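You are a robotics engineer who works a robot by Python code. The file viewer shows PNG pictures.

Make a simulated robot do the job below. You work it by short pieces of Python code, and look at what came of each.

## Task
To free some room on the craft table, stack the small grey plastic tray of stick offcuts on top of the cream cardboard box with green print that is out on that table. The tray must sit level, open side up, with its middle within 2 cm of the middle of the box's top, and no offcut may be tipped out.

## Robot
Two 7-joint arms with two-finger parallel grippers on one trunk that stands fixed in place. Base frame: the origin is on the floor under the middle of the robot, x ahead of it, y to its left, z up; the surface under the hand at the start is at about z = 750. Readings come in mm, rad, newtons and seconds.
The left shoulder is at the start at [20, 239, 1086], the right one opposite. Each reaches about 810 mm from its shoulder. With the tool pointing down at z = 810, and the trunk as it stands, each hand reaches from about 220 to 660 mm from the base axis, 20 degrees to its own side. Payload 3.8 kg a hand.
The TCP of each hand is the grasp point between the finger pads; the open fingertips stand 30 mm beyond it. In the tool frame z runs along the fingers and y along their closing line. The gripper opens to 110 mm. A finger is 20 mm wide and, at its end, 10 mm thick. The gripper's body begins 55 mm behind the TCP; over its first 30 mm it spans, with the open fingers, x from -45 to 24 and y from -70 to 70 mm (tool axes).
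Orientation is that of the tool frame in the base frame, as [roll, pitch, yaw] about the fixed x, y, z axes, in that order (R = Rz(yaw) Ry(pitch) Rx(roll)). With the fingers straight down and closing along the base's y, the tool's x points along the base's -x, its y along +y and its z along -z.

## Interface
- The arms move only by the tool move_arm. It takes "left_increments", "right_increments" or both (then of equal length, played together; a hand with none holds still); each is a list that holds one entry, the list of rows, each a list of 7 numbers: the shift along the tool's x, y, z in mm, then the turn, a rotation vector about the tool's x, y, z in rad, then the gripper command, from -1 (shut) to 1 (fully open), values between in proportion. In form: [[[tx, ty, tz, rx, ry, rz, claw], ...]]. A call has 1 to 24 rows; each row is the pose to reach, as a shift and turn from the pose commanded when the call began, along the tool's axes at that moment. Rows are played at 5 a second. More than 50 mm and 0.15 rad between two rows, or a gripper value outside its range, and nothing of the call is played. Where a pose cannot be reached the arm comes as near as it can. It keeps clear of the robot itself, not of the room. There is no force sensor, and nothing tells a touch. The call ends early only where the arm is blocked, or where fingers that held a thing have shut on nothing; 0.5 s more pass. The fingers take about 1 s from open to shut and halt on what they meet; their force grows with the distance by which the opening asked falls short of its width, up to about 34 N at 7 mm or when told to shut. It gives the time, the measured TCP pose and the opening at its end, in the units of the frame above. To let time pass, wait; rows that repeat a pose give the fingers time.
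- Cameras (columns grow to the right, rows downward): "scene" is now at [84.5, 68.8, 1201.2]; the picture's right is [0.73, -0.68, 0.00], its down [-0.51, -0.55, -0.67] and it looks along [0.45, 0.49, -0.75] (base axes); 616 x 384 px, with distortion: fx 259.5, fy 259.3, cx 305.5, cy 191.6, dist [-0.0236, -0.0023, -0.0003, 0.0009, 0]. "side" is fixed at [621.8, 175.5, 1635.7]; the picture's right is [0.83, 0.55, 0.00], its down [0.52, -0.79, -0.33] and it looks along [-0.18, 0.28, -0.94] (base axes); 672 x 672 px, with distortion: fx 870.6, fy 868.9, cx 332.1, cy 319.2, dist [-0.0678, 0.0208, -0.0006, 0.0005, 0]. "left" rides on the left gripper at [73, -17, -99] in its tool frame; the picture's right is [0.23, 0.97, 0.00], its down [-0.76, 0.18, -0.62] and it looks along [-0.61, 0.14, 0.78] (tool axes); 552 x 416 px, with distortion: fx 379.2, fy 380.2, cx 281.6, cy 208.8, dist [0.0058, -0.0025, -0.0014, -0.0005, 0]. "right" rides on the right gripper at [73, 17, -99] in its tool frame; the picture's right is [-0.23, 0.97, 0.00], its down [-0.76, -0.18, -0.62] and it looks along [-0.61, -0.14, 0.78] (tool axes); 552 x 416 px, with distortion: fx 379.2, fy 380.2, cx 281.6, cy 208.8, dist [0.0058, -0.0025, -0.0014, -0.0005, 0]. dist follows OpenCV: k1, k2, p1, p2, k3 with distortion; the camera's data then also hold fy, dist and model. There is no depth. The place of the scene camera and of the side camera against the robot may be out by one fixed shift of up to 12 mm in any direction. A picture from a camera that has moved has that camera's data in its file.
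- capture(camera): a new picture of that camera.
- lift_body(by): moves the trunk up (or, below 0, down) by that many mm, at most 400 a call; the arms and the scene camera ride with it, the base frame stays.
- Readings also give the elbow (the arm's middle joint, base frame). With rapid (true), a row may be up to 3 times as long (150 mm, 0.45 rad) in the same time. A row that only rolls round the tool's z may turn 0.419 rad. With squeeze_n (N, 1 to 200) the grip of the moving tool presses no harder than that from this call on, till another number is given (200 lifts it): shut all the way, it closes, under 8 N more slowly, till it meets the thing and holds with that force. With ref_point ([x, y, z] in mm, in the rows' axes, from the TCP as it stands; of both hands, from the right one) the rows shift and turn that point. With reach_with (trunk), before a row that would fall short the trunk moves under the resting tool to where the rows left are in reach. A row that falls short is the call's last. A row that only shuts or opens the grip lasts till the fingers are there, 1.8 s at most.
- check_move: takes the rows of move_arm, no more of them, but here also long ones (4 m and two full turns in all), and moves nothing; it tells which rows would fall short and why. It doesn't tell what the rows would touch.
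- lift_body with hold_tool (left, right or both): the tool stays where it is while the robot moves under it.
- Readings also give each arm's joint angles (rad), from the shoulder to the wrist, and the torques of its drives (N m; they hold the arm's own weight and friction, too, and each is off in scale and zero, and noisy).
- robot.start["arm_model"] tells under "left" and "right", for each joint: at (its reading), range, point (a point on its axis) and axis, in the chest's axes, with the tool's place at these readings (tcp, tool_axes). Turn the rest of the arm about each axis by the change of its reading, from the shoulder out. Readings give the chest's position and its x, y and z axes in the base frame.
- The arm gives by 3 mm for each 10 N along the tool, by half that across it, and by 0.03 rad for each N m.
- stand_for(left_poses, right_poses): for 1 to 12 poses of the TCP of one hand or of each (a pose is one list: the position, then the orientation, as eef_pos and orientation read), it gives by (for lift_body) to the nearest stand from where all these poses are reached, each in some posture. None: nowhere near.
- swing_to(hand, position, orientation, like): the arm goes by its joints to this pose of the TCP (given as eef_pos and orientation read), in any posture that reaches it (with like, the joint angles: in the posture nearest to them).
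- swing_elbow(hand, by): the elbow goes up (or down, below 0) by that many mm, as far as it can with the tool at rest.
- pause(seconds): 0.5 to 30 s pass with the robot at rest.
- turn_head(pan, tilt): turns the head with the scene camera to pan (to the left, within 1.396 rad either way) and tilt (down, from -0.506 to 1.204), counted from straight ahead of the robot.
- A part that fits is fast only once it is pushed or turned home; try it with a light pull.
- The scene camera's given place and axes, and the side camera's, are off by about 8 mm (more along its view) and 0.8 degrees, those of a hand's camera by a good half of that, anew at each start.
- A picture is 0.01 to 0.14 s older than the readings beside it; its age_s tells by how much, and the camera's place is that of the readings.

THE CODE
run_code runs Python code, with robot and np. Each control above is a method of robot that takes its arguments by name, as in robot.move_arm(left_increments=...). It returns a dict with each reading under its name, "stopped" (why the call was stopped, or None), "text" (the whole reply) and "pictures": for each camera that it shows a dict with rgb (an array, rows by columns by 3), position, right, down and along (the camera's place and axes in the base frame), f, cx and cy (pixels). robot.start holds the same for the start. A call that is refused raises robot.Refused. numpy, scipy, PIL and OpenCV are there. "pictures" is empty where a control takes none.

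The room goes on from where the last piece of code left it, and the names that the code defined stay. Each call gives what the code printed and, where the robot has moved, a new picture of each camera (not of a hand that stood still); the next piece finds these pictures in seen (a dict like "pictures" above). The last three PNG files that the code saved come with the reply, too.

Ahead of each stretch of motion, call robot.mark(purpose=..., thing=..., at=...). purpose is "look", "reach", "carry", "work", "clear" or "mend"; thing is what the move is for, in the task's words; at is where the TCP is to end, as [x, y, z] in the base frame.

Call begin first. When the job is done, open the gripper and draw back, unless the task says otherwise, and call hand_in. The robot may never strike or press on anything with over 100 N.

Request:
begin()

```text
The code runs in /workdir/runs/start0.
time: 0.0
left_eef_pos: [283.4, 406.2, 1014.2]
left_orientation: [3.141, 0.001, -3.142]
left_gripper_width: 110.1
left_joint angles: [0.318, 1.77, -0.01, 2.201, 1.911, -1.705, 0.62]
left_joint torques: [5.77, 14.51, 8.4, -1.71, 0.09, 0.01, -0.01]
left_elbow: [31.2, 555.7, 1157.4]
right_eef_pos: [420.9, 37.1, 956.7]
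right_orientation: [-3.141, 0.0, -3.141]
right_gripper_width: 110.0
right_joint angles: [1.548, 0.11, -1.353, 1.524, -1.604, 1.785, -1.733]
right_joint torques: [15.65, -0.48, 5.84, 0.48, -0.05, 0.02, -0.08]
right_elbow: [344.5, -244.7, 1086.8]
trunk travel left (down, up): [-183.0, 387.0]
chest position: [-1.3, 1.1, 1087.1]
chest axes: [[1.0, 0.0, 0.0], [0.0, 1.0, 0.0], [0.0, 0.0, 1.0]]
head pan, tilt: [0.826, 0.841]
at 0 s; pictures: scene, right, left, side
```

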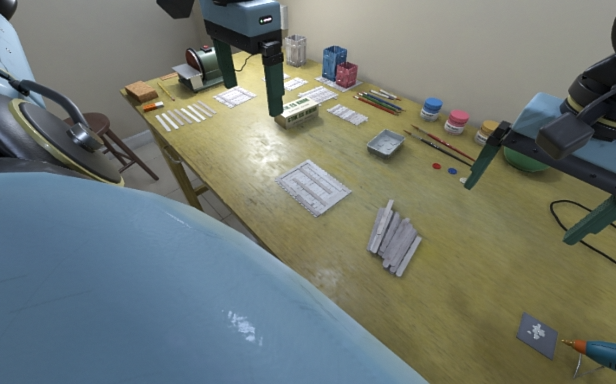

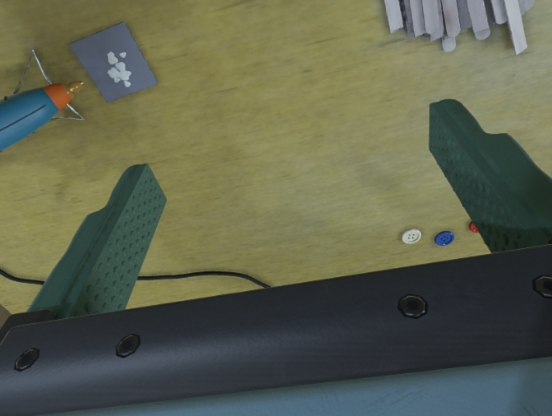

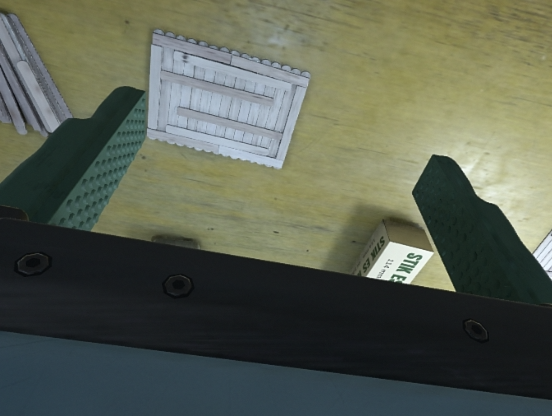

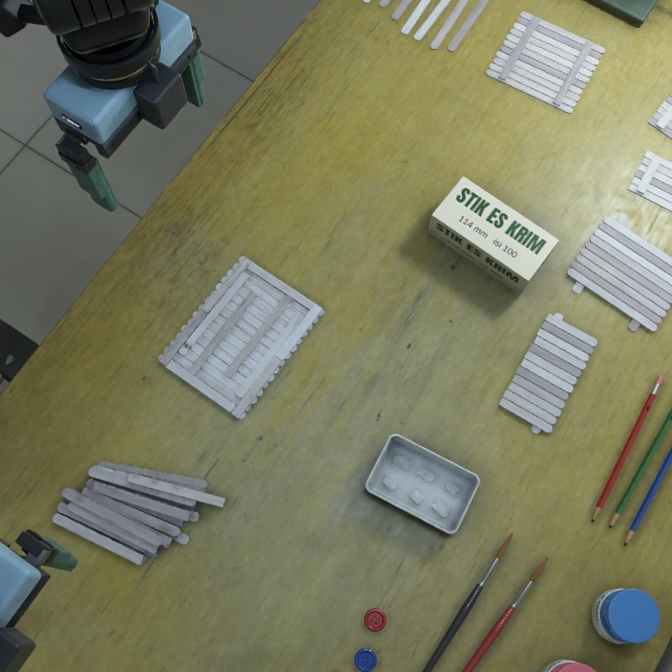

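```python
import cv2, numpy as np
from PIL import Image
s=robot.start
print([k for k in s])
for k,p in s['pictures'].items():
    print(k,{a:b for a,b in p.items() if a!='rgb'})
print(s['arm_model'])
def crop(p,box,sc,name):
    im=Image.fromarray(p['rgb']).crop(box); im=im.resize((im.width*sc,im.height*sc),Image.BICUBIC); im.save(name)
P=s['pictures']
crop(P['side'],(350,415,500,550),6,'a.png')
crop(P['side'],(410,160,580,320),6,'b.png')
crop(P['scene'],(260,80,420,175),6,'c.png')
```

```text
['stopped', 'text', 'time', 'left_eef_pos', 'left_orientation', 'left_gripper_width', 'left_joint angles', 'left_joint torques', 'left_elbow', 'right_eef_pos', 'right_orientation', 'right_gripper_width', 'right_joint angles', 'right_joint torques', 'right_elbow', 'trunk travel left (down, up)', 'chest position', 'chest axes', 'head pan, tilt', 'pictures', 'arm_model']
scene {'position': array([  84.5,   68.8, 1201.2]), 'right': array([ 0.735 , -0.6781,  0.    ]), 'down': array([-0.5053, -0.5477, -0.6669]), 'along': array([ 0.4522,  0.4901, -0.7452]), 'f': 259.5, 'cx': 305.5, 'cy': 191.6, 'fy': 259.3, 'dist': array([-0.0236, -0.0023, -0.0003,  0.0009,  0.    ]), 'model': 'radial', 'age_s': 0.042}
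right {'position': array([ 346.7,   54.5, 1057.4]), 'right': array([0.2267, 0.974 , 0.0013]), 'down': array([ 0.7616, -0.1782,  0.6232]), 'along': array([ 0.6071, -0.1403, -0.7821]), 'f': 379.2, 'cx': 281.6, 'cy': 208.8, 'fy': 380.2, 'dist': array([ 0.0058, -0.0025, -0.0014, -0.0005,  0.    ]), 'model': 'radial', 'age_s': 0.025}
left {'position': array([ 209.7,  390.6, 1114.4]), 'right': array([-2.264e-01,  9.740e-01, -9.000e-04]), 'down': array([0.7612, 0.1775, 0.6237]), 'along': array([ 0.6077,  0.1405, -0.7816]), 'f': 379.2, 'cx': 281.6, 'cy': 208.8, 'fy': 380.2, 'dist': array([ 0.0058, -0.0025, -0.0014, -0.0005,  0.    ]), 'model': 'radial', 'age_s': 0.036}
side {'position': array([ 621.8,  175.5, 1635.7]), 'right': array([0.8329, 0.5535, 0.    ]), 'down': array([ 0.5219, -0.7853, -0.333 ]), 'along': array([-0.1843,  0.2773, -0.9429]), 'f': 870.6, 'cx': 332.1, 'cy': 319.2, 'fy': 868.9, 'dist': array([-0.0678,  0.0208, -0.0006,  0.0005,  0.    ]), 'model': 'radial', 'age_s': 0.02}
{'left': {'at': [0.31782, 1.76941, -0.011, 2.20051, 1.91044, -1.70484, 0.61959], 'range': [[-1.15192, 2.96706], [-0.40143, 2.56563], [-2.56563, 2.56563], [0.03491, 2.51327], [-2.86234, 2.86234], [-2.00713, 2.00713], [-3.00197, 3.00197]], 'point': [[20.0, 169.8, 0.0], [20.0, 238.8, 0.0], [14.0, 333.6, 18.1], [28.3, 554.9, 69.4], [120.3, 523.6, 91.9], [283.5, 407.1, 119.0], [283.5, 407.1, 64.0]], 'axis': [[0.0, -1.0, 0.0], [0.9499, 0.0, 0.3125], [0.0617, -0.9803, -0.1875], [0.296, 0.1973, -0.9346], [-0.8067, 0.5756, -0.1339], [-0.5809, -0.814, 0.0006], [0.0001, 0.0006, 1.0]], 'slides': [False, False, False, False, False, False, False], 'tcp': [283.5, 407.0, -71.0], 'tool_axes': [[-1.0, 0.0002, 0.0001], [0.0002, 1.0, -0.0006], [-0.0001, -0.0006, -1.0]]}, 'right': {'at': [1.54828, 0.10961, -1.35298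, 1.52367, -1.60413, 1.78477, -1.73381], 'range': [[-1.15192, 2.96706], [-0.40143, 2.56563], [-2.56563, 2.56563], [0.03491, 2.51327], [-2.86234, 2.86234], [-2.00713, 2.00713], [-3.00197, 3.00197]], 'point': [[20.0, -169.8, 0.0], [20.0, -238.8, 0.0], [116.1, -249.4, -2.2], [343.7, -245.4, -0.9], [388.0, -158.2, 18.4], [420.0, 37.0, 61.4], [420.1, 37.0, 6.4]], 'axis': [[0.0, -1.0, 0.0], [-0.0225, 0.0, -0.9997], [0.9937, -0.1095, -0.0224], [-0.0017, -0.2149, 0.9766], [0.1585, 0.9642, 0.2124], [-0.9868, 0.1622, -0.0001], [0.0001, 0.0001, -1.0]], 'slides': [False, False, False, False, False, False, False], 'tcp': [420.1, 37.0, -128.6], 'tool_axes': [[-1.0, -0.0001, -0.0001], [-0.0001, 1.0, 0.0001], [0.0001, 0.0001, -1.0]]}}
at 0 s; pictures: a.png, b.png, c.png
```

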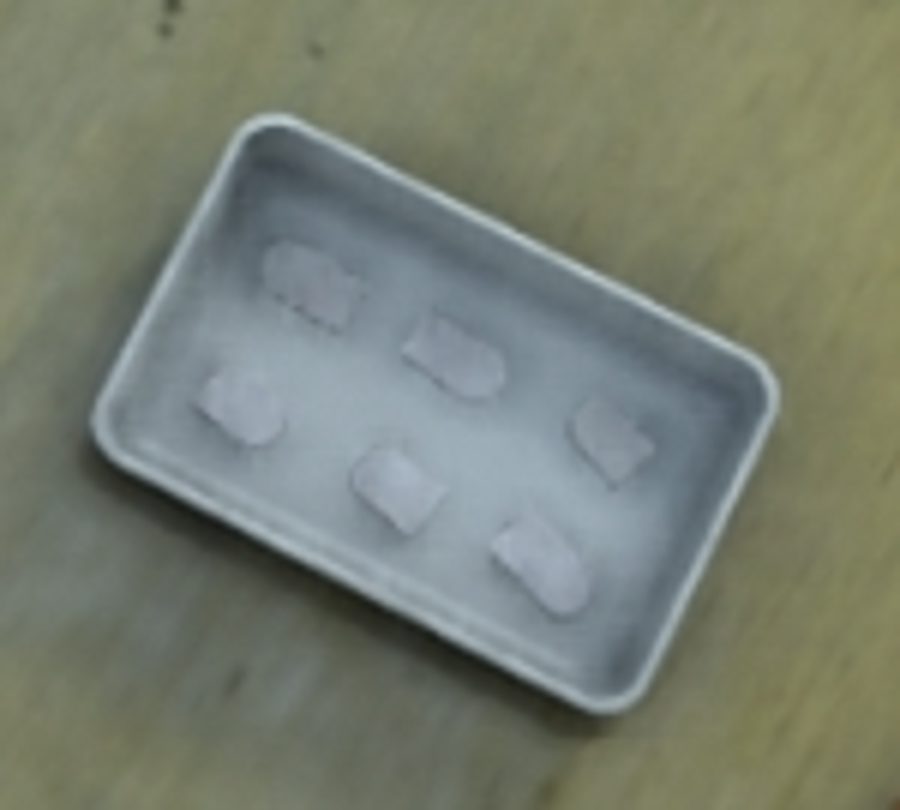

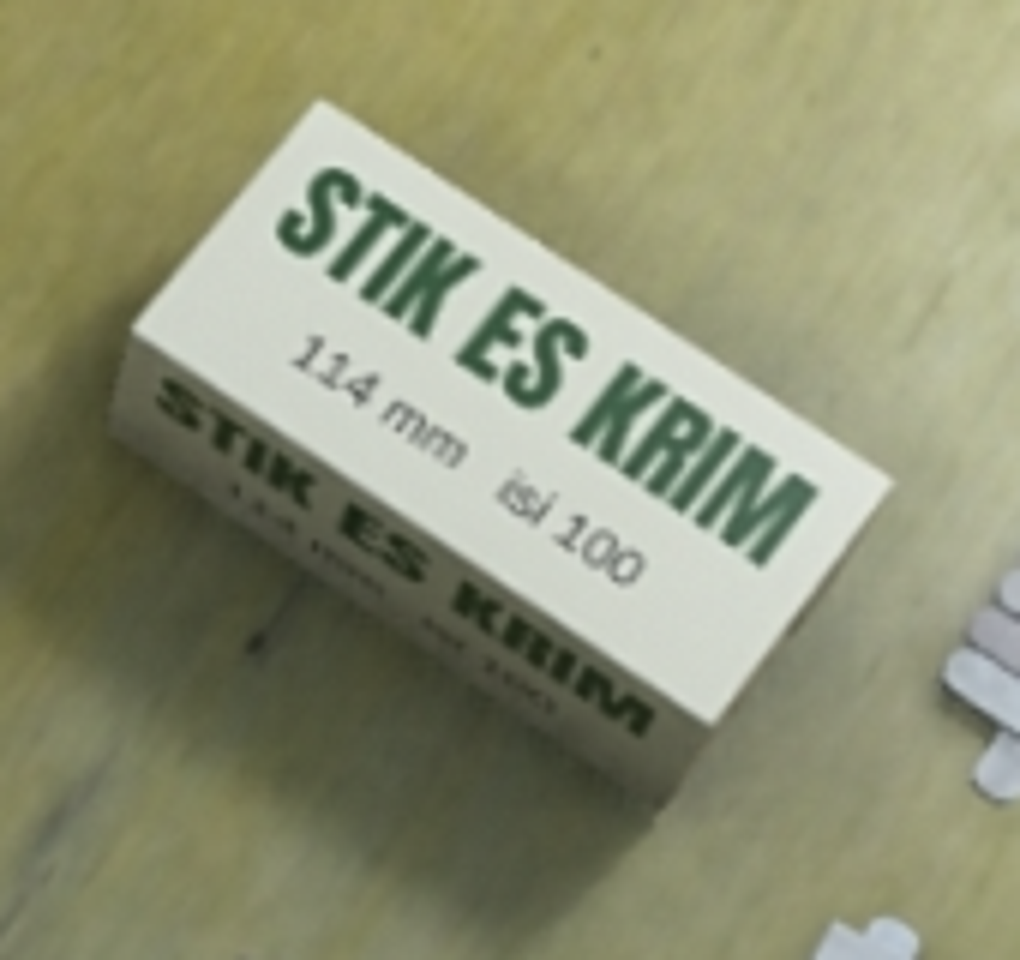

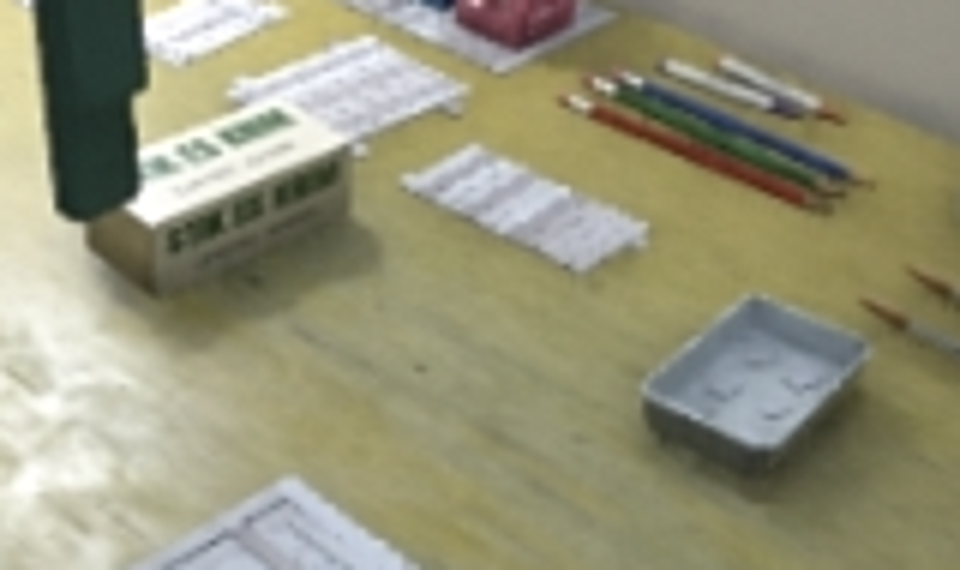

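```python
def K(p): return np.array([[p['f'],0,p['cx']],[0,p['fy'],p['cy']],[0,0,1.]])
def Rm(p): return np.stack([p['right'],p['down'],p['along']],1)
def ray(p,uv):
    n=cv2.undistortPoints(np.array([[uv]],float),K(p),np.array(p['dist']))[0,0]
    d=Rm(p)@np.array([n[0],n[1],1]); return np.array(p['position'],float),d/np.linalg.norm(d)
def onz(p,uv,z):
    o,d=ray(p,uv); return o+d*(z-o[2])/d[2]
def proj(p,X):
    X=np.atleast_2d(X).astype(float); c=(X-p['position'])@np.linalg.inv(Rm(p)).T
    return cv2.projectPoints(c,np.zeros(3),np.zeros(3),K(p),np.array(p['dist']))[0][:,0]
def tri(obs):
    A=np.zeros((3,3));b=np.zeros(3);rs=[ray(p,uv) for p,uv in obs]
    for o,d in rs:
        M=np.eye(3)-np.outer(d,d);A+=M;b+=M@o
    X=np.linalg.solve(A,b)
    return X,[round(float(np.linalg.norm(np.cross(X-o,d))),1) for o,d in rs]
def un(box,sc,u,v): return (box[0]+(u+.5)/sc-.5, box[1]+(v+.5)/sc-.5)
A=lambda u,v:un((350,415),6,u,v); B=lambda u,v:un((410,160),6,u,v); C=lambda u,v:un((260,80),6,u,v)
sd,sc_,lf,rt=P['side'],P['scene'],P['left'],P['right']
np.set_printoptions(precision=1,suppress=True)
print('box')
print(tri([(sd,B(132,329)),(sc_,C(155,224))]))
print(tri([(sd,B(712,724)),(sc_,C(351,141))]))
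print(tri([(sd,B(895,481)),(sc_,C(281,96))]))
print('bottom',tri([(sd,B(108,436)),(sc_,C(158,295))]))
print('bottom',tri([(sd,B(660,815)),(sc_,C(351,215))]))
print('tray')
print(tri([(sd,A(255,120)),(sc_,C(644,390))]))
print(tri([(sd,A(97,440)),(sc_,C(767,452))]))
print(tri([(sd,A(620,708)),(sc_,C(870,347))]))
print(tri([(sd,A(773,375)),(sc_,C(752,294))]))
for uv in [(132,329),(712,724),(895,481),(321,99)]: print(onz(sd,B(*uv),795))
for uv in [(255,120),(97,440),(620,708),(773,375)]: print(onz(sd,A(*uv),775))
crop(lf,(330,195,450,295),8,'a.png')
crop(lf,(130,15,330,185),5,'b.png')
crop(sd,(145,245,335,430),5,'c.png')
```

```text
box
(array([480.2, 580.7, 796.9]), [0.6, 0.6])
(array([603.5, 573.3, 795.2]), [1.4, 1.4])
(array([608.2, 631.3, 795.6]), [0.8, 0.8])
bottom (array([480.4, 580.1, 756.7]), [2.0, 2.0])
bottom (array([603.6, 571.7, 753.6]), [1.1, 1.1])
tray
(array([571.8, 359.3, 777.8]), [0.4, 0.4])
(array([578.8, 299.8, 775.9]), [0.1, 0.1])
(array([672.6, 310.2, 777.3]), [0.3, 0.3])
(array([665.7, 370. , 778.4]), [0.3, 0.3])
[480.2 581.1 795. ]
[604.1 572.  795. ]
[608.5 630.9 795. ]
[484.7 639.9 795. ]
[571.7 359.5 775. ]
[578.8 300.  775. ]
[672.8 310.3 775. ]
[666.  370.5 775. ]
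at 0 s; pictures: a.png, b.png, c.png
```

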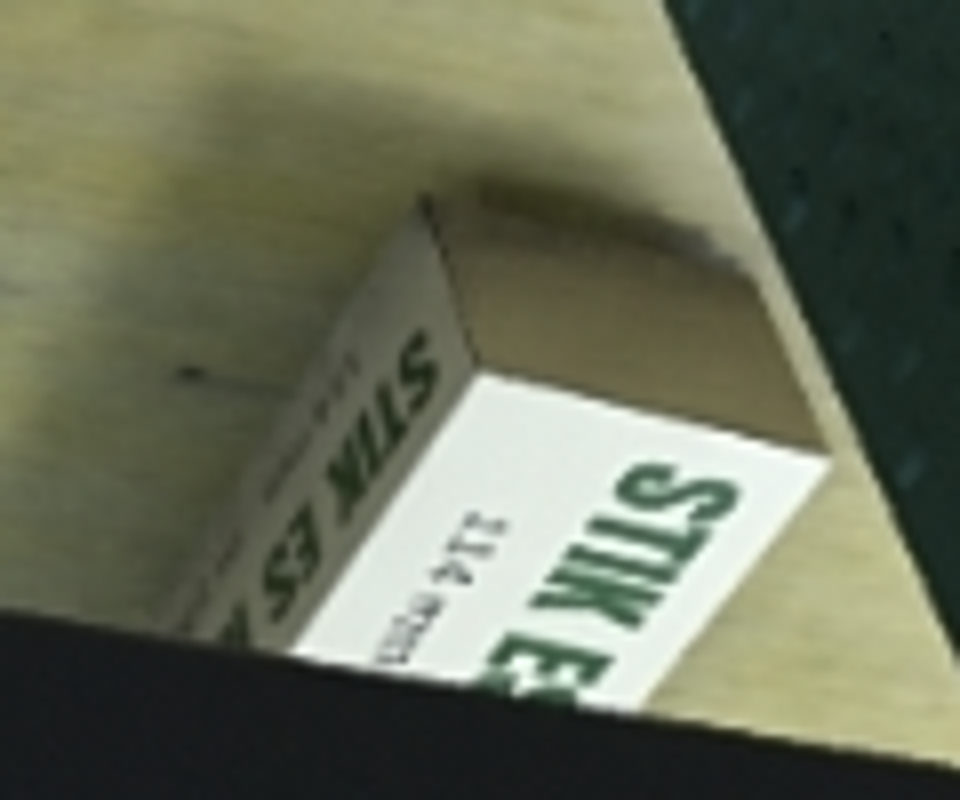

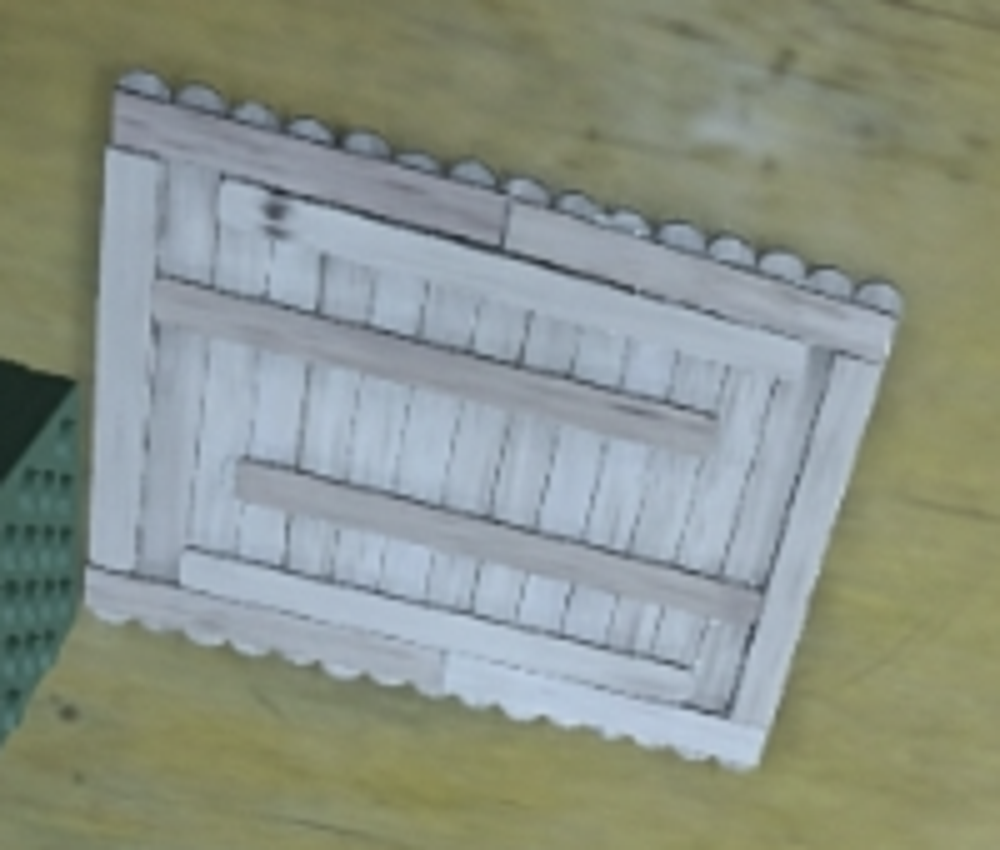

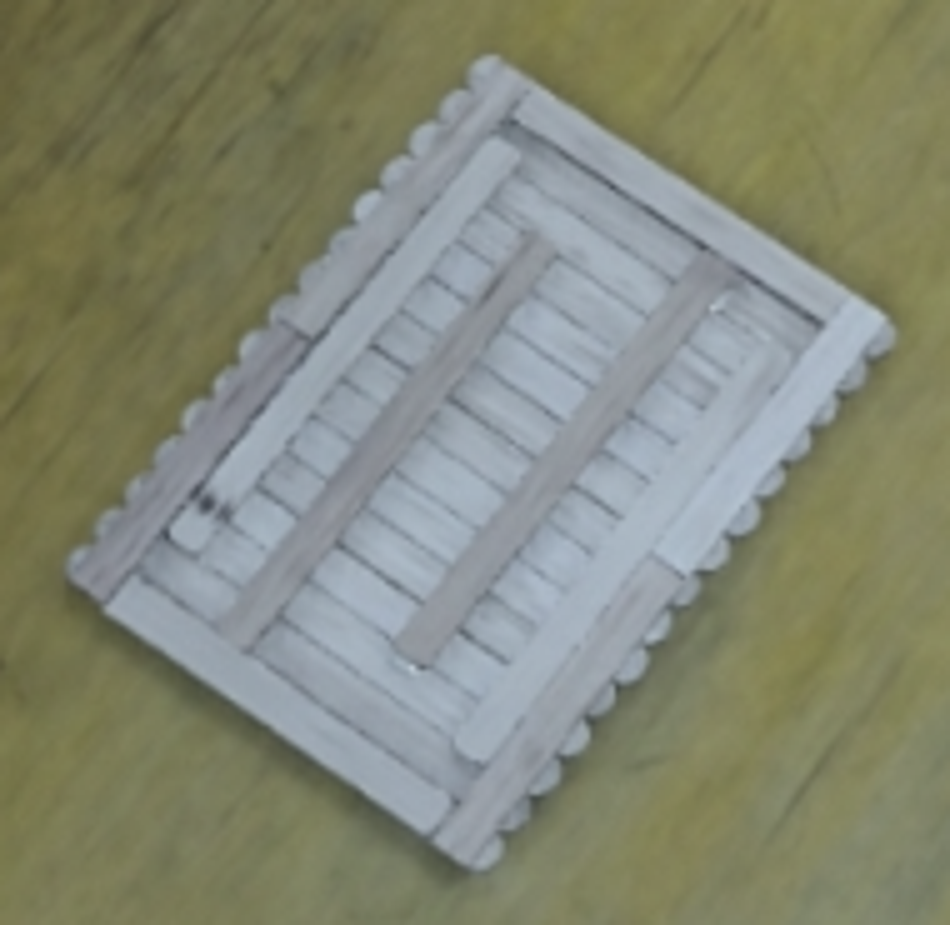

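```python
LA=lambda u,v:un((330,195),8,u,v); LB=lambda u,v:un((130,15),5,u,v); SC=lambda u,v:un((145,245),5,u,v)
pairs=[(LA(480,374),B(132,329)),(LA(831,460),B(321,99)),(LA(422,197),B(108,436)),
 (LB(276,209),SC(207,503)),(LB(505,246),SC(307,338)),(LB(240,458),SC(392,643)),(LB(720,415),SC(530,230)),(LB(730,715),SC(822,325)),(LB(445,654),SC(654,555))]
for l,s_ in pairs:
    X,e=tri([(lf,l),(sd,s_)]); print(X,e,'| at 755:',onz(lf,l,755),onz(sd,s_,755))
print('buttons')
print(tri([(rt,(444,238.5)),(sd,(365.5,659.5))]), tri([(sc_,(452.5,171)),(sd,(365.5,659.5))]), onz(rt,(444,238.5),753))
from scipy.spatial.transform import Rotation as Ro
def Rdown(yaw,tilt=0):
    # yaw about the vertical from the start pose; tilt>0: fingers lean forward
    return Ro.from_euler('z',yaw).as_matrix()@Ro.from_euler('y',-tilt).as_matrix()@np.diag([-1.,1,-1])
def rpy(R): return list(Ro.from_matrix(R).as_euler('xyz'))
for tilt in (0,.2,.4):
    print(tilt,robot.stand_for(left_poses=[[622,335,785]+rpy(Rdown(.11,tilt)),[622,335,870]+rpy(Rdown(.11,tilt)),[544,606,870]+rpy(Rdown(-.075,tilt)),[544,606,826]+rpy(Rdown(-.075,tilt))])['text'])
```

```text
[479.6 582.8 791.3] [0.1, 0.1] | at 755: [509.9 604.3 755. ] [473.5 600.4 755. ]
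[484.2 641.4 791.4] [0.5, 0.5] | at 755: [515. 669. 755.] [478.1 662.  755. ]
[480.4 582.2 750. ] [0.8, 0.8] | at 755: [476.8 580.5 755. ] [481.3 579.  755. ]
[336.1 326.2 751.4] [1.8, 1.8] | at 755: [335.7 328.4 755. ] [336.5 324.  755. ]
[332.3 368.2 753.6] [2.1, 2.1] | at 755: [332.7 370.3 755. ] [332. 366. 755.]
[387.  322.7 751. ] [1.4, 1.4] | at 755: [385.7 324.8 755. ] [387.5 320.8 755. ]
[356.6 415.3 750.7] [1.1, 1.1] | at 755: [355.2 416.  755. ] [357.6 413.  755. ]
[422.4 431.9 752. ] [1.1, 1.1] | at 755: [421.  432.6 755. ] [422.9 429.9 755. ]
[421.8 368.9 751.5] [1.0, 1.0] | at 755: [420.2 370.  755. ] [422.3 367.2 755. ]
buttons
(array([666.9, 165.1, 750.1]), [0.4, 0.4]) (array([666.5, 164.2, 759.2]), [1.4, 1.4]) [664.  163.7 753. ]
0 by: None
0.2 by: None
0.4 by: -100.0
at 0 s; pictures: scene, side
```

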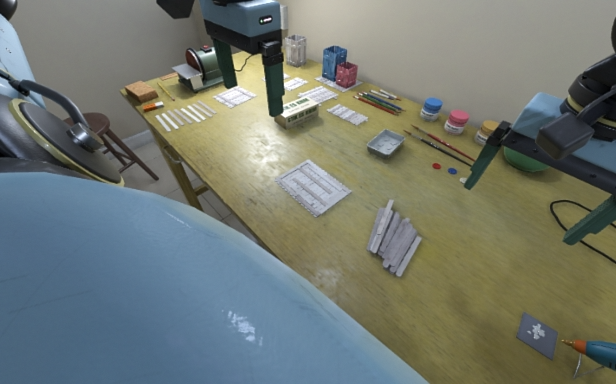

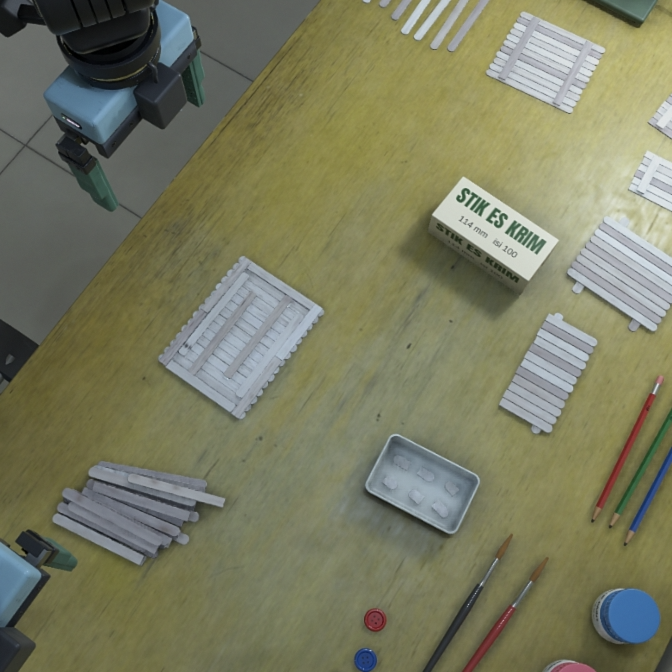

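```python
from scipy.spatial.transform import Slerp
cmd_p=np.array(s['left_eef_pos'],float); cmd_R=Ro.from_euler('xyz',s['left_orientation']).as_matrix()
def rows_for(poses):
    return [[*map(float,cmd_R.T@(np.array(p)-cmd_p)),*map(float,Ro.from_matrix(cmd_R.T@R).as_rotvec()),float(g)] for p,R,g in poses]
for tilt in (.4,.45,.5,.55,.6):
    Rg,Rp=Rdown(.11,tilt),Rdown(-.073,tilt)
    poses=[(np.array([618,336,784])-80*Rg[:,2],Rg,1),([618,336,784],Rg,1),([615,340,860],Rg,1),([540,608,860],Rp,1),([540,608,824],Rp,1),(np.array([540,608,824])-100*Rp[:,2],Rp,1)]
    print(tilt,robot.check_move(left_increments=[rows_for(poses)])['text'], robot.stand_for(left_poses=[list(map(float,p))+rpy(R) for p,R,g in poses])['text'])
# rim fit in side picture
from scipy.ndimage import map_coordinates, gaussian_filter
from scipy.optimize import minimize
def rrect(cx,cy,yaw,L,W,r,z,n=14):
    pts=[]
    for t in np.linspace(-1,1,n):
        pts+= [(t*(L/2-r),W/2),(t*(L/2-r),-W/2),(L/2,t*(W/2-r)),(-L/2,t*(W/2-r))]
    for sx in(-1,1):
        for sy in(-1,1):
            for a in np.linspace(.25,1.32,4): pts.append((sx*(L/2-r+r*np.cos(a)),sy*(W/2-r+r*np.sin(a))))
    q=np.array(pts)@np.array([[np.cos(yaw),np.sin(yaw)],[-np.sin(yaw),np.cos(yaw)]])+[cx,cy]
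    return np.c_[q,np.full(len(q),z)]
def fitrim(p,x0,z):
    g=gaussian_filter(p['rgb'][...,2].astype(float),.6)
    def f(x):
        uv=proj(p,rrect(x[0],x[1],x[2]/50,x[3],x[4],x[5],z)); return -map_coordinates(g,[uv[:,1],uv[:,0]],order=1).mean()
    x0=np.array(x0,float);x0[2]*=50
    r=minimize(f,x0,method='Nelder-Mead',options=dict(initial_simplex=np.vstack([x0,x0+np.eye(6)*.8]),maxiter=3000))
    x=r.x.copy();x[2]/=50;return [round(float(v),3) for v in x],r.fun
print(fitrim(sd,[622.3,335,.11,97,63,7],775))
```

```text
0.4 left hand would fall short: row 2, 3, 5 (row 2: joint 1, 2 at its end (1 is at the shoulder); short by 54.0 mm and 0.0 rad; another posture of the arm reaches the last pose; with reach_with the robot looks for a place from which the rows are in reach) by: 0.0
0.45 left hand would fall short: row 2, 3, 5 (row 2: joint 1, 2 at its end (1 is at the shoulder); short by 48.0 mm and 0.0 rad; another posture of the arm reaches the last pose; with reach_with the robot looks for a place from which the rows are in reach) by: -100.0
0.5 left hand would fall short: row 2, 3, 5 (row 2: joint 1, 2 at its end (1 is at the shoulder); short by 43.0 mm and 0.0 rad; another posture of the arm reaches the last pose; with reach_with the robot looks for a place from which the rows are in reach) by: -100.0
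0.55 left hand would fall short: row 2, 3, 5 (row 2: joint 1, 2 at its end (1 is at the shoulder); short by 40.0 mm and 0.0 rad; another posture of the arm reaches the last pose; with reach_with the robot looks for a place from which the rows are in reach) by: -100.0
0.6 left hand would fall short: row 2, 3 (row 2: joint 1, 2 at its end (1 is at the shoulder); short by 37.0 mm and 0.0 rad; another posture of the arm reaches the last pose; with reach_with the robot looks for a place from which the rows are in reach) by: -100.0
([622.402, 335.623, 0.099, 97.786, 62.624, 6.766], np.float64(-164.58560984660974))
at 0 s; pictures: scene, side
```

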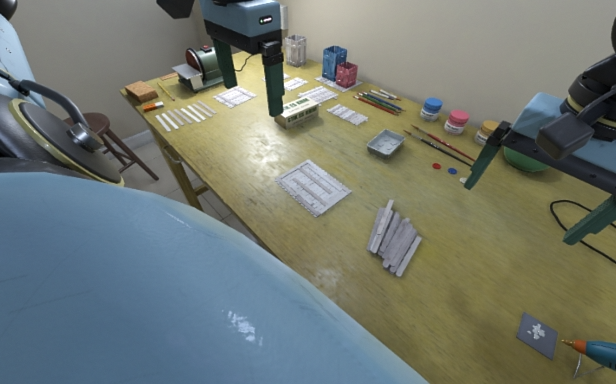

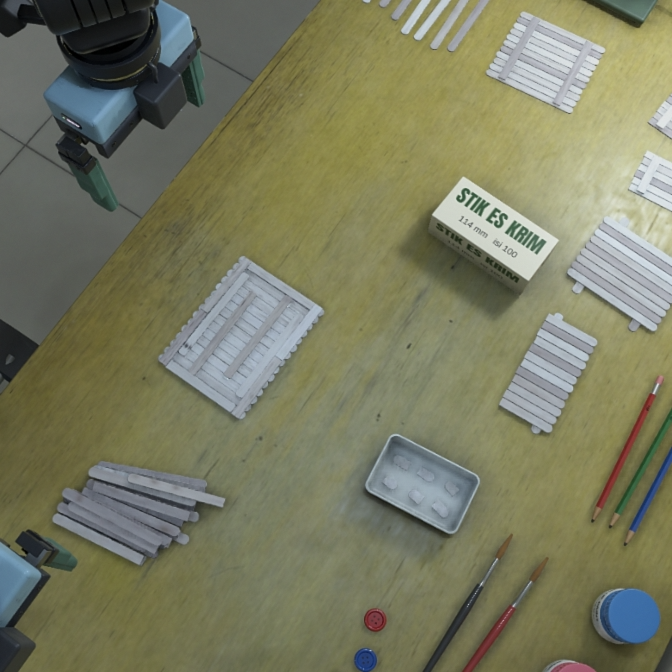

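```python
from scipy.optimize import least_squares
M=s['arm_model']['left']; q_at=np.array(M['at']); lim=np.array(M['range']); chest=np.array([0,0,1086.])
def fk(q,dz=0):
    R=np.eye(3);t=np.zeros(3);pts=[]
    for i in range(7):
        a=np.array(M['axis'][i]);a/=np.linalg.norm(a);p=np.array(M['point'][i])
        pts.append(R@p+t)
        Ri=Ro.from_rotvec(a*(q[i]-q_at[i])).as_matrix()
        t=t+R@(p-Ri@p);R=R@Ri
    c=chest+[0,0,dz]
    return R@np.array(M['tcp'])+t+c,R@np.array(M['tool_axes']).T,np.array(pts)+c
def ik(p,R,q0,dz=0,w=.5):
    def f(q):
        pp,RR,_=fk(q,dz); return np.r_[pp-p,300*Ro.from_matrix(R.T@RR).as_rotvec(),w*(q-q0)]
    r=least_squares(f,np.clip(q0,lim[:,0]+.01,lim[:,1]-.01),bounds=(lim[:,0],lim[:,1])); return r.x,np.linalg.norm(r.fun[:6])
np.set_printoptions(precision=2,suppress=True,linewidth=160)
q0=np.array(s['left_joint angles'])
tilt=.5
Rg,Rp=Rdown(.1,tilt),Rdown(-.073,tilt)
pre=np.array([618,336,784])-80*Rg[:,2]
rng=np.random.default_rng(0)
sols=[]
for k in range(60):
    q,e=ik(pre,Rg,rng.uniform(lim[:,0],lim[:,1]))
    if e<.5: sols.append(q)
sols.sort(key=lambda q:np.linalg.norm(q-q0))
for q in sols[:20]:
    path=np.array([fk(q0+(q-q0)*u)[0] for u in np.linspace(0,1,21)])
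    d=(pre-path[0]);d/=np.linalg.norm(d)
    print(q,'elbow',fk(q)[2][3].round(),'dev',np.linalg.norm(np.cross(path-path[0],d),axis=1).max().round(),'len',np.linalg.norm(np.diff(path,axis=0),axis=1).sum().round())
```

```text
[ 0.89  0.75 -0.72  1.57  0.78 -1.46  0.6 ] elbow [227. 445. 946.] dev 67.0 len 379.0
[ 0.79  0.66 -0.53  1.57  0.67 -1.55  0.5 ] elbow [227. 423. 919.] dev 70.0 len 382.0
[ 0.99  0.82 -0.9   1.57  0.87 -1.38  0.67] elbow [228. 459. 972.] dev 65.0 len 377.0
[ 1.05  0.85 -1.    1.57  0.91 -1.34  0.71] elbow [228. 465. 985.] dev 63.0 len 376.0
[ 0.71  0.48 -0.27  1.57  0.47 -1.66  0.33] elbow [230. 380. 884.] dev 76.0 len 387.0
[ 0.7   0.45 -0.24  1.57  0.44 -1.67  0.3 ] elbow [230. 374. 880.] dev 77.0 len 388.0
[-1.02  2.57  0.4   1.57  1.62 -0.47  1.04] elbow [ 270.  405. 1207.] dev 90.0 len 401.0
[-1.15  2.4   0.7   1.57  1.43 -0.69  1.02] elbow [ 258.  443. 1167.] dev 88.0 len 400.0
[-1.15  2.4   0.7   1.57  1.43 -0.69  1.02] elbow [ 258.  443. 1167.] dev 88.0 len 400.0
[ 1.36  0.92 -1.46  1.57  1.08 -1.15  0.83] elbow [ 234.  478. 1043.] dev 54.0 len 370.0
[ 0.67  0.3  -0.06  1.57  0.26 -1.73  0.14] elbow [235. 331. 863.] dev 85.0 len 396.0
[ 1.57  0.91 -1.78  1.57  1.18 -1.02  0.9 ] elbow [ 240.  477. 1081.] dev 48.0 len 370.0
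[ 0.68  0.12  0.13  1.57  0.05 -1.76 -0.05] elbow [244. 281. 856.] dev 100.0 len 413.0
[ 0.69  0.03  0.23  1.57 -0.06 -1.76 -0.15] elbow [248. 255. 857.] dev 111.0 len 426.0
[ 1.81  0.86 -2.13  1.57  1.3  -0.86  0.97] elbow [ 248.  466. 1124.] dev 56.0 len 388.0
[ 1.86  0.83 -2.21  1.57  1.33 -0.82  0.98] elbow [ 250.  461. 1135.] dev 64.0 len 397.0
[ 1.89  0.81 -2.27  1.57  1.35 -0.79  0.99] elbow [ 252.  458. 1143.] dev 70.0 len 404.0
[ 1.99  0.74 -2.45  1.57  1.44 -0.68  1.02] elbow [ 258.  442. 1168.] dev 96.0 len 437.0
[ 2.05  0.68 -2.57  1.57  1.5  -0.6   1.04] elbow [ 262.  430. 1184.] dev 117.0 len 465.0
[ 0.95 -0.4   0.83  1.57  2.51  1.57  2.48] elbow [280. 133. 924.] dev 355.0 len 1274.0
at 0 s; pictures: none, as the robot has not moved
```

```python
for tilt in (.45,.5,.55):
    Rg,Rp=Rdown(.1,tilt),Rdown(-.073,tilt)
    pre=np.array([617,336,784])-75*Rg[:,2]
    ql,e=ik(pre,Rg,np.array([1.3,.92,-1.4,1.57,1.05,-1.2,.8])); print(tilt,pre,ql,e)
    q=ql
    for p,R in [([617,336,784],Rg),([612,345,860],Rg),([539,608,860],Rp),([539,608,824],Rp),(np.array([539,608,824])-100*Rp[:,2],Rp)]:
        q,e=ik(np.array(p,float),R,q); print('  ',p,q,round(e,2),fk(q)[2][3].round())
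tilt=.5
Rg,Rp=Rdown(.1,tilt),Rdown(-.073,tilt)
pre=np.array([617,336,784])-75*Rg[:,2]
ql,e=ik(pre,Rg,np.array([1.3,.92,-1.4,1.57,1.05,-1.2,.8]))
for u in np.linspace(0,1,11):
    p,R,pts=fk(q0+(ql-q0)*u); print(p.round(),R[:,2],pts[3].round())
```

```text
0.45 [584.54 332.74 851.53] [ 1.32  0.88 -1.38  1.5   1.11 -1.21  0.76] 0.00021316705592708303
   [617, 336, 784] [ 1.23  0.76 -1.41  1.24  1.08 -1.06  0.68] 0.0 [ 262.  439. 1006.]
   [612, 345, 860] [ 1.34  0.82 -1.37  1.35  1.14 -1.2   0.66] 0.0 [ 255.  456. 1037.]
   [539, 608, 860] [ 1.23  1.15 -1.19  0.95  1.56 -1.12 -0.33] 0.0 [ 173.  521. 1043.]
   [539, 608, 824] [ 1.16  1.12 -1.19  0.91  1.58 -1.04 -0.36] 0.0 [ 176.  517. 1030.]
   [495.62 611.17 914.04] [ 1.26  1.32 -1.15  1.2   1.56 -1.21 -0.23] 0.0 [ 124.  545. 1065.]
0.5 [581.22 332.41 849.82] [ 1.3   0.91 -1.39  1.56  1.05 -1.17  0.81] 3.1392466908039826e-05
   [617, 336, 784] [ 1.22  0.78 -1.41  1.29  1.03 -1.02  0.73] 0.0 [ 256.  444. 1004.]
   [612, 345, 860] [ 1.33  0.85 -1.37  1.39  1.1  -1.16  0.7 ] 0.0 [ 250.  461. 1036.]
   [539, 608, 860] [ 1.2   1.18 -1.17  1.    1.58 -1.06 -0.32] 0.0 [ 163.  526. 1042.]
   [539, 608, 824] [ 1.13  1.15 -1.18  0.96  1.6  -0.98 -0.35] 0.0 [ 166.  522. 1029.]
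   [491.19 611.5  911.76] [ 1.21  1.37 -1.14  1.25  1.59 -1.14 -0.23] 0.0 [ 110.  549. 1065.]
0.55 [577.99 332.09 847.94] [ 1.28  0.94 -1.39  1.61  0.99 -1.14  0.86] 0.00021437268793156187
   [617, 336, 784] [ 1.2   0.8  -1.42  1.33  0.97 -0.98  0.78] 0.0 [ 251.  449. 1002.]
   [612, 345, 860] [ 1.32  0.87 -1.38  1.43  1.05 -1.12  0.74] 0.0 [ 245.  466. 1034.]
   [539, 608, 860] [ 1.16  1.2  -1.16  1.04  1.6  -0.99 -0.32] 0.0 [ 154.  530. 1041.]
   [539, 608, 824] [ 1.1   1.18 -1.17  1.    1.63 -0.92 -0.35] 0.0 [ 158.  526. 1028.]
   [486.87 611.81 909.25] [ 1.16  1.41 -1.13  1.3   1.62 -1.05 -0.23] 0.0 [  96.  553. 1067.]
[ 283.  407. 1015.] [ 0. -0. -1.] [  28.  555. 1156.]
[310. 419. 995.] [ 0.07 -0.06 -1.  ] [  34.  560. 1127.]
[337. 426. 973.] [ 0.12 -0.11 -0.99] [  44.  561. 1100.]
[366. 428. 949.] [ 0.17 -0.14 -0.98] [  60.  560. 1076.]
[396. 425. 925.] [ 0.21 -0.15 -0.97] [  79.  556. 1055.]
[427. 416. 902.] [ 0.25 -0.15 -0.96] [ 102.  548. 1039.]
[458. 403. 882.] [ 0.29 -0.14 -0.95] [ 127.  538. 1027.]
[489. 387. 866.] [ 0.32 -0.11 -0.94] [ 154.  526. 1020.]
[520. 369. 855.] [ 0.36 -0.06 -0.93] [ 182.  511. 1019.]
[551. 350. 849.] [ 0.42 -0.01 -0.91] [ 208.  494. 1023.]
[581. 332. 850.] [ 0.48  0.05 -0.88] [ 234.  476. 1032.]
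at 0 s; pictures: none, as the robot has not moved
```

```python
tilt=.45
Rg,Rp=Rdown(.1,tilt),Rdown(-.073,tilt)
pre=np.array([617,336,784])-75*Rg[:,2]
robot.mark(purpose="reach",thing="small grey plastic tray of stick offcuts",at=[float(v) for v in pre])
r=robot.swing_to(hand="left",position=[float(v) for v in pre],orientation=[float(v) for v in rpy(Rg)],like=[1.32,.88,-1.38,1.5,1.11,-1.21,.76])
print(r['text']); cmd_p,cmd_R=pre.copy(),Rg.copy()
```

```text
time: 2.8
left_eef_pos: [584.9, 332.9, 851.9]
left_orientation: [3.139, 0.447, -3.042]
left_gripper_width: 110.1
left_joint angles: [1.285, 0.878, -1.335, 1.501, 1.089, -1.236, 0.75]
left_joint torques: [16.54, 3.56, 10.63, 0.74, -0.4, 0.31, 0.03]
left_elbow: [238.5, 468.7, 1029.6]
right_eef_pos: [420.9, 37.0, 956.7]
right_orientation: [-3.141, 0.0, -3.141]
right_gripper_width: 110.0
right_joint angles: [1.55, 0.11, -1.353, 1.524, -1.602, 1.785, -1.733]
right_joint torques: [15.87, -0.79, 5.87, 0.46, -0.05, 0.03, -0.08]
right_elbow: [343.2, -244.6, 1084.9]
trunk travel left (down, up): [-183.0, 387.0]
chest position: [0.8, -0.4, 1085.2]
chest axes: [[1.0, -0.0001, 0.0], [0.0001, 1.0, 0.0001], [0.0, -0.0001, 1.0]]
head pan, tilt: [0.826, 0.841]
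at 3 s; pictures: scene, left, side
```

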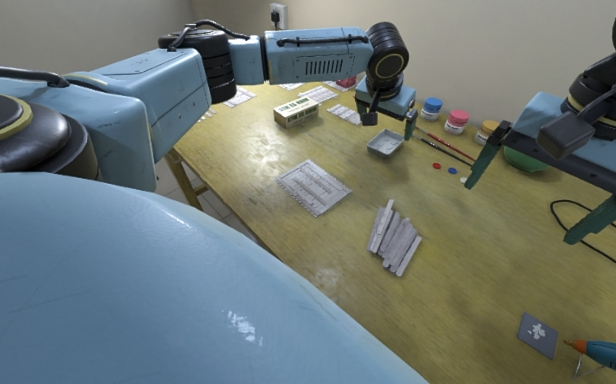

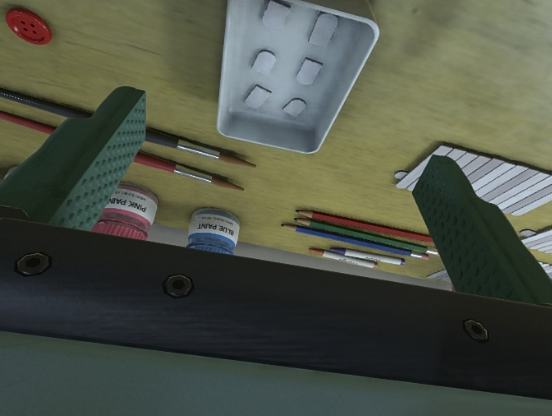

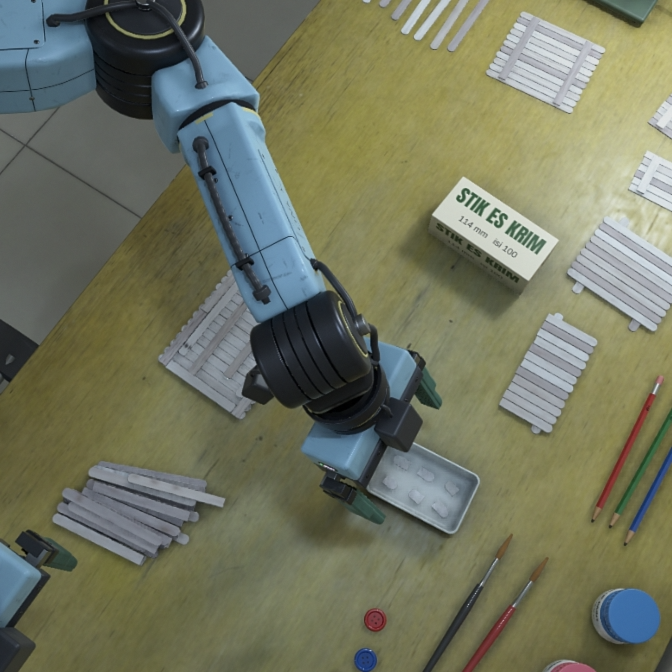

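```python
P1=dict(seen); l1,s1,c1=P1['left'],P1['side'],P1['scene']
def pose(r): return np.array(r['left_eef_pos'],float),Ro.from_euler('xyz',r['left_orientation']).as_matrix()
p1,R1=pose(r)
def tips(p,R,w):
    return np.array([p+R@np.array([x,sy*(w/2+d),30]) for sy in(-1,1) for x in(-10,10) for d in (0,10)])
def over(p,pts,box,sc,name):
    im=Image.fromarray(p['rgb']).crop(box); im=np.array(im.resize((im.width*sc,im.height*sc),Image.BICUBIC))
    for u,v in proj(p,pts): cv2.circle(im,(int(round((u-box[0]+.5)*sc-.5)),int(round((v-box[1]+.5)*sc-.5))),2,(255,0,0),-1)
    Image.fromarray(im).save(name)
rim=rrect(622.4,335.6,.099,97.8,62.6,6.8,775)
pts=np.vstack([rim,tips(p1,R1,110)])
over(l1,pts,(80,0,480,240),3,'a.png')
over(s1,pts,(320,350,500,545),6,'b.png')
over(c1,pts,(345,95,435,170),10,'c.png')
print(tri([(l1,(29,26)),(s1,(375,620))]),tri([(l1,(257,165.5)),(s1,(512,534))]),tri([(l1,(244,189)),(s1,(548,557))]))
print(tri([(l1,(263,62)),(sd,A(399,488))]),tri([(l1,(309,72)),(sd,A(455,358))]),tri([(l1,(257.5,97)),(sd,A(542,564))]),tri([(l1,(294,107)),(sd,A(610,441))]),tri([(l1,(323,29)),(sd,A(312,286))]))
```

```text
(array([655.43, 202.12, 745.69]), [1.1, 1.1]) (array([724.3 , 346.33, 751.39]), [1.1, 1.1]) (array([765.55, 345.79, 751.64]), [0.4, 0.4])
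(array([624.31, 325.  , 751.9 ]), [0.4, 0.4]) (array([620.53, 349.22, 752.6 ]), [0.9, 0.9]) (array([651.01, 328.13, 751.73]), [1.0, 1.0]) (array([649.78, 351.31, 752.33]), [0.4, 0.4]) (array([593.81, 346.09, 752.3 ]), [0.6, 0.6])
at 3 s; pictures: a.png, b.png, c.png
```

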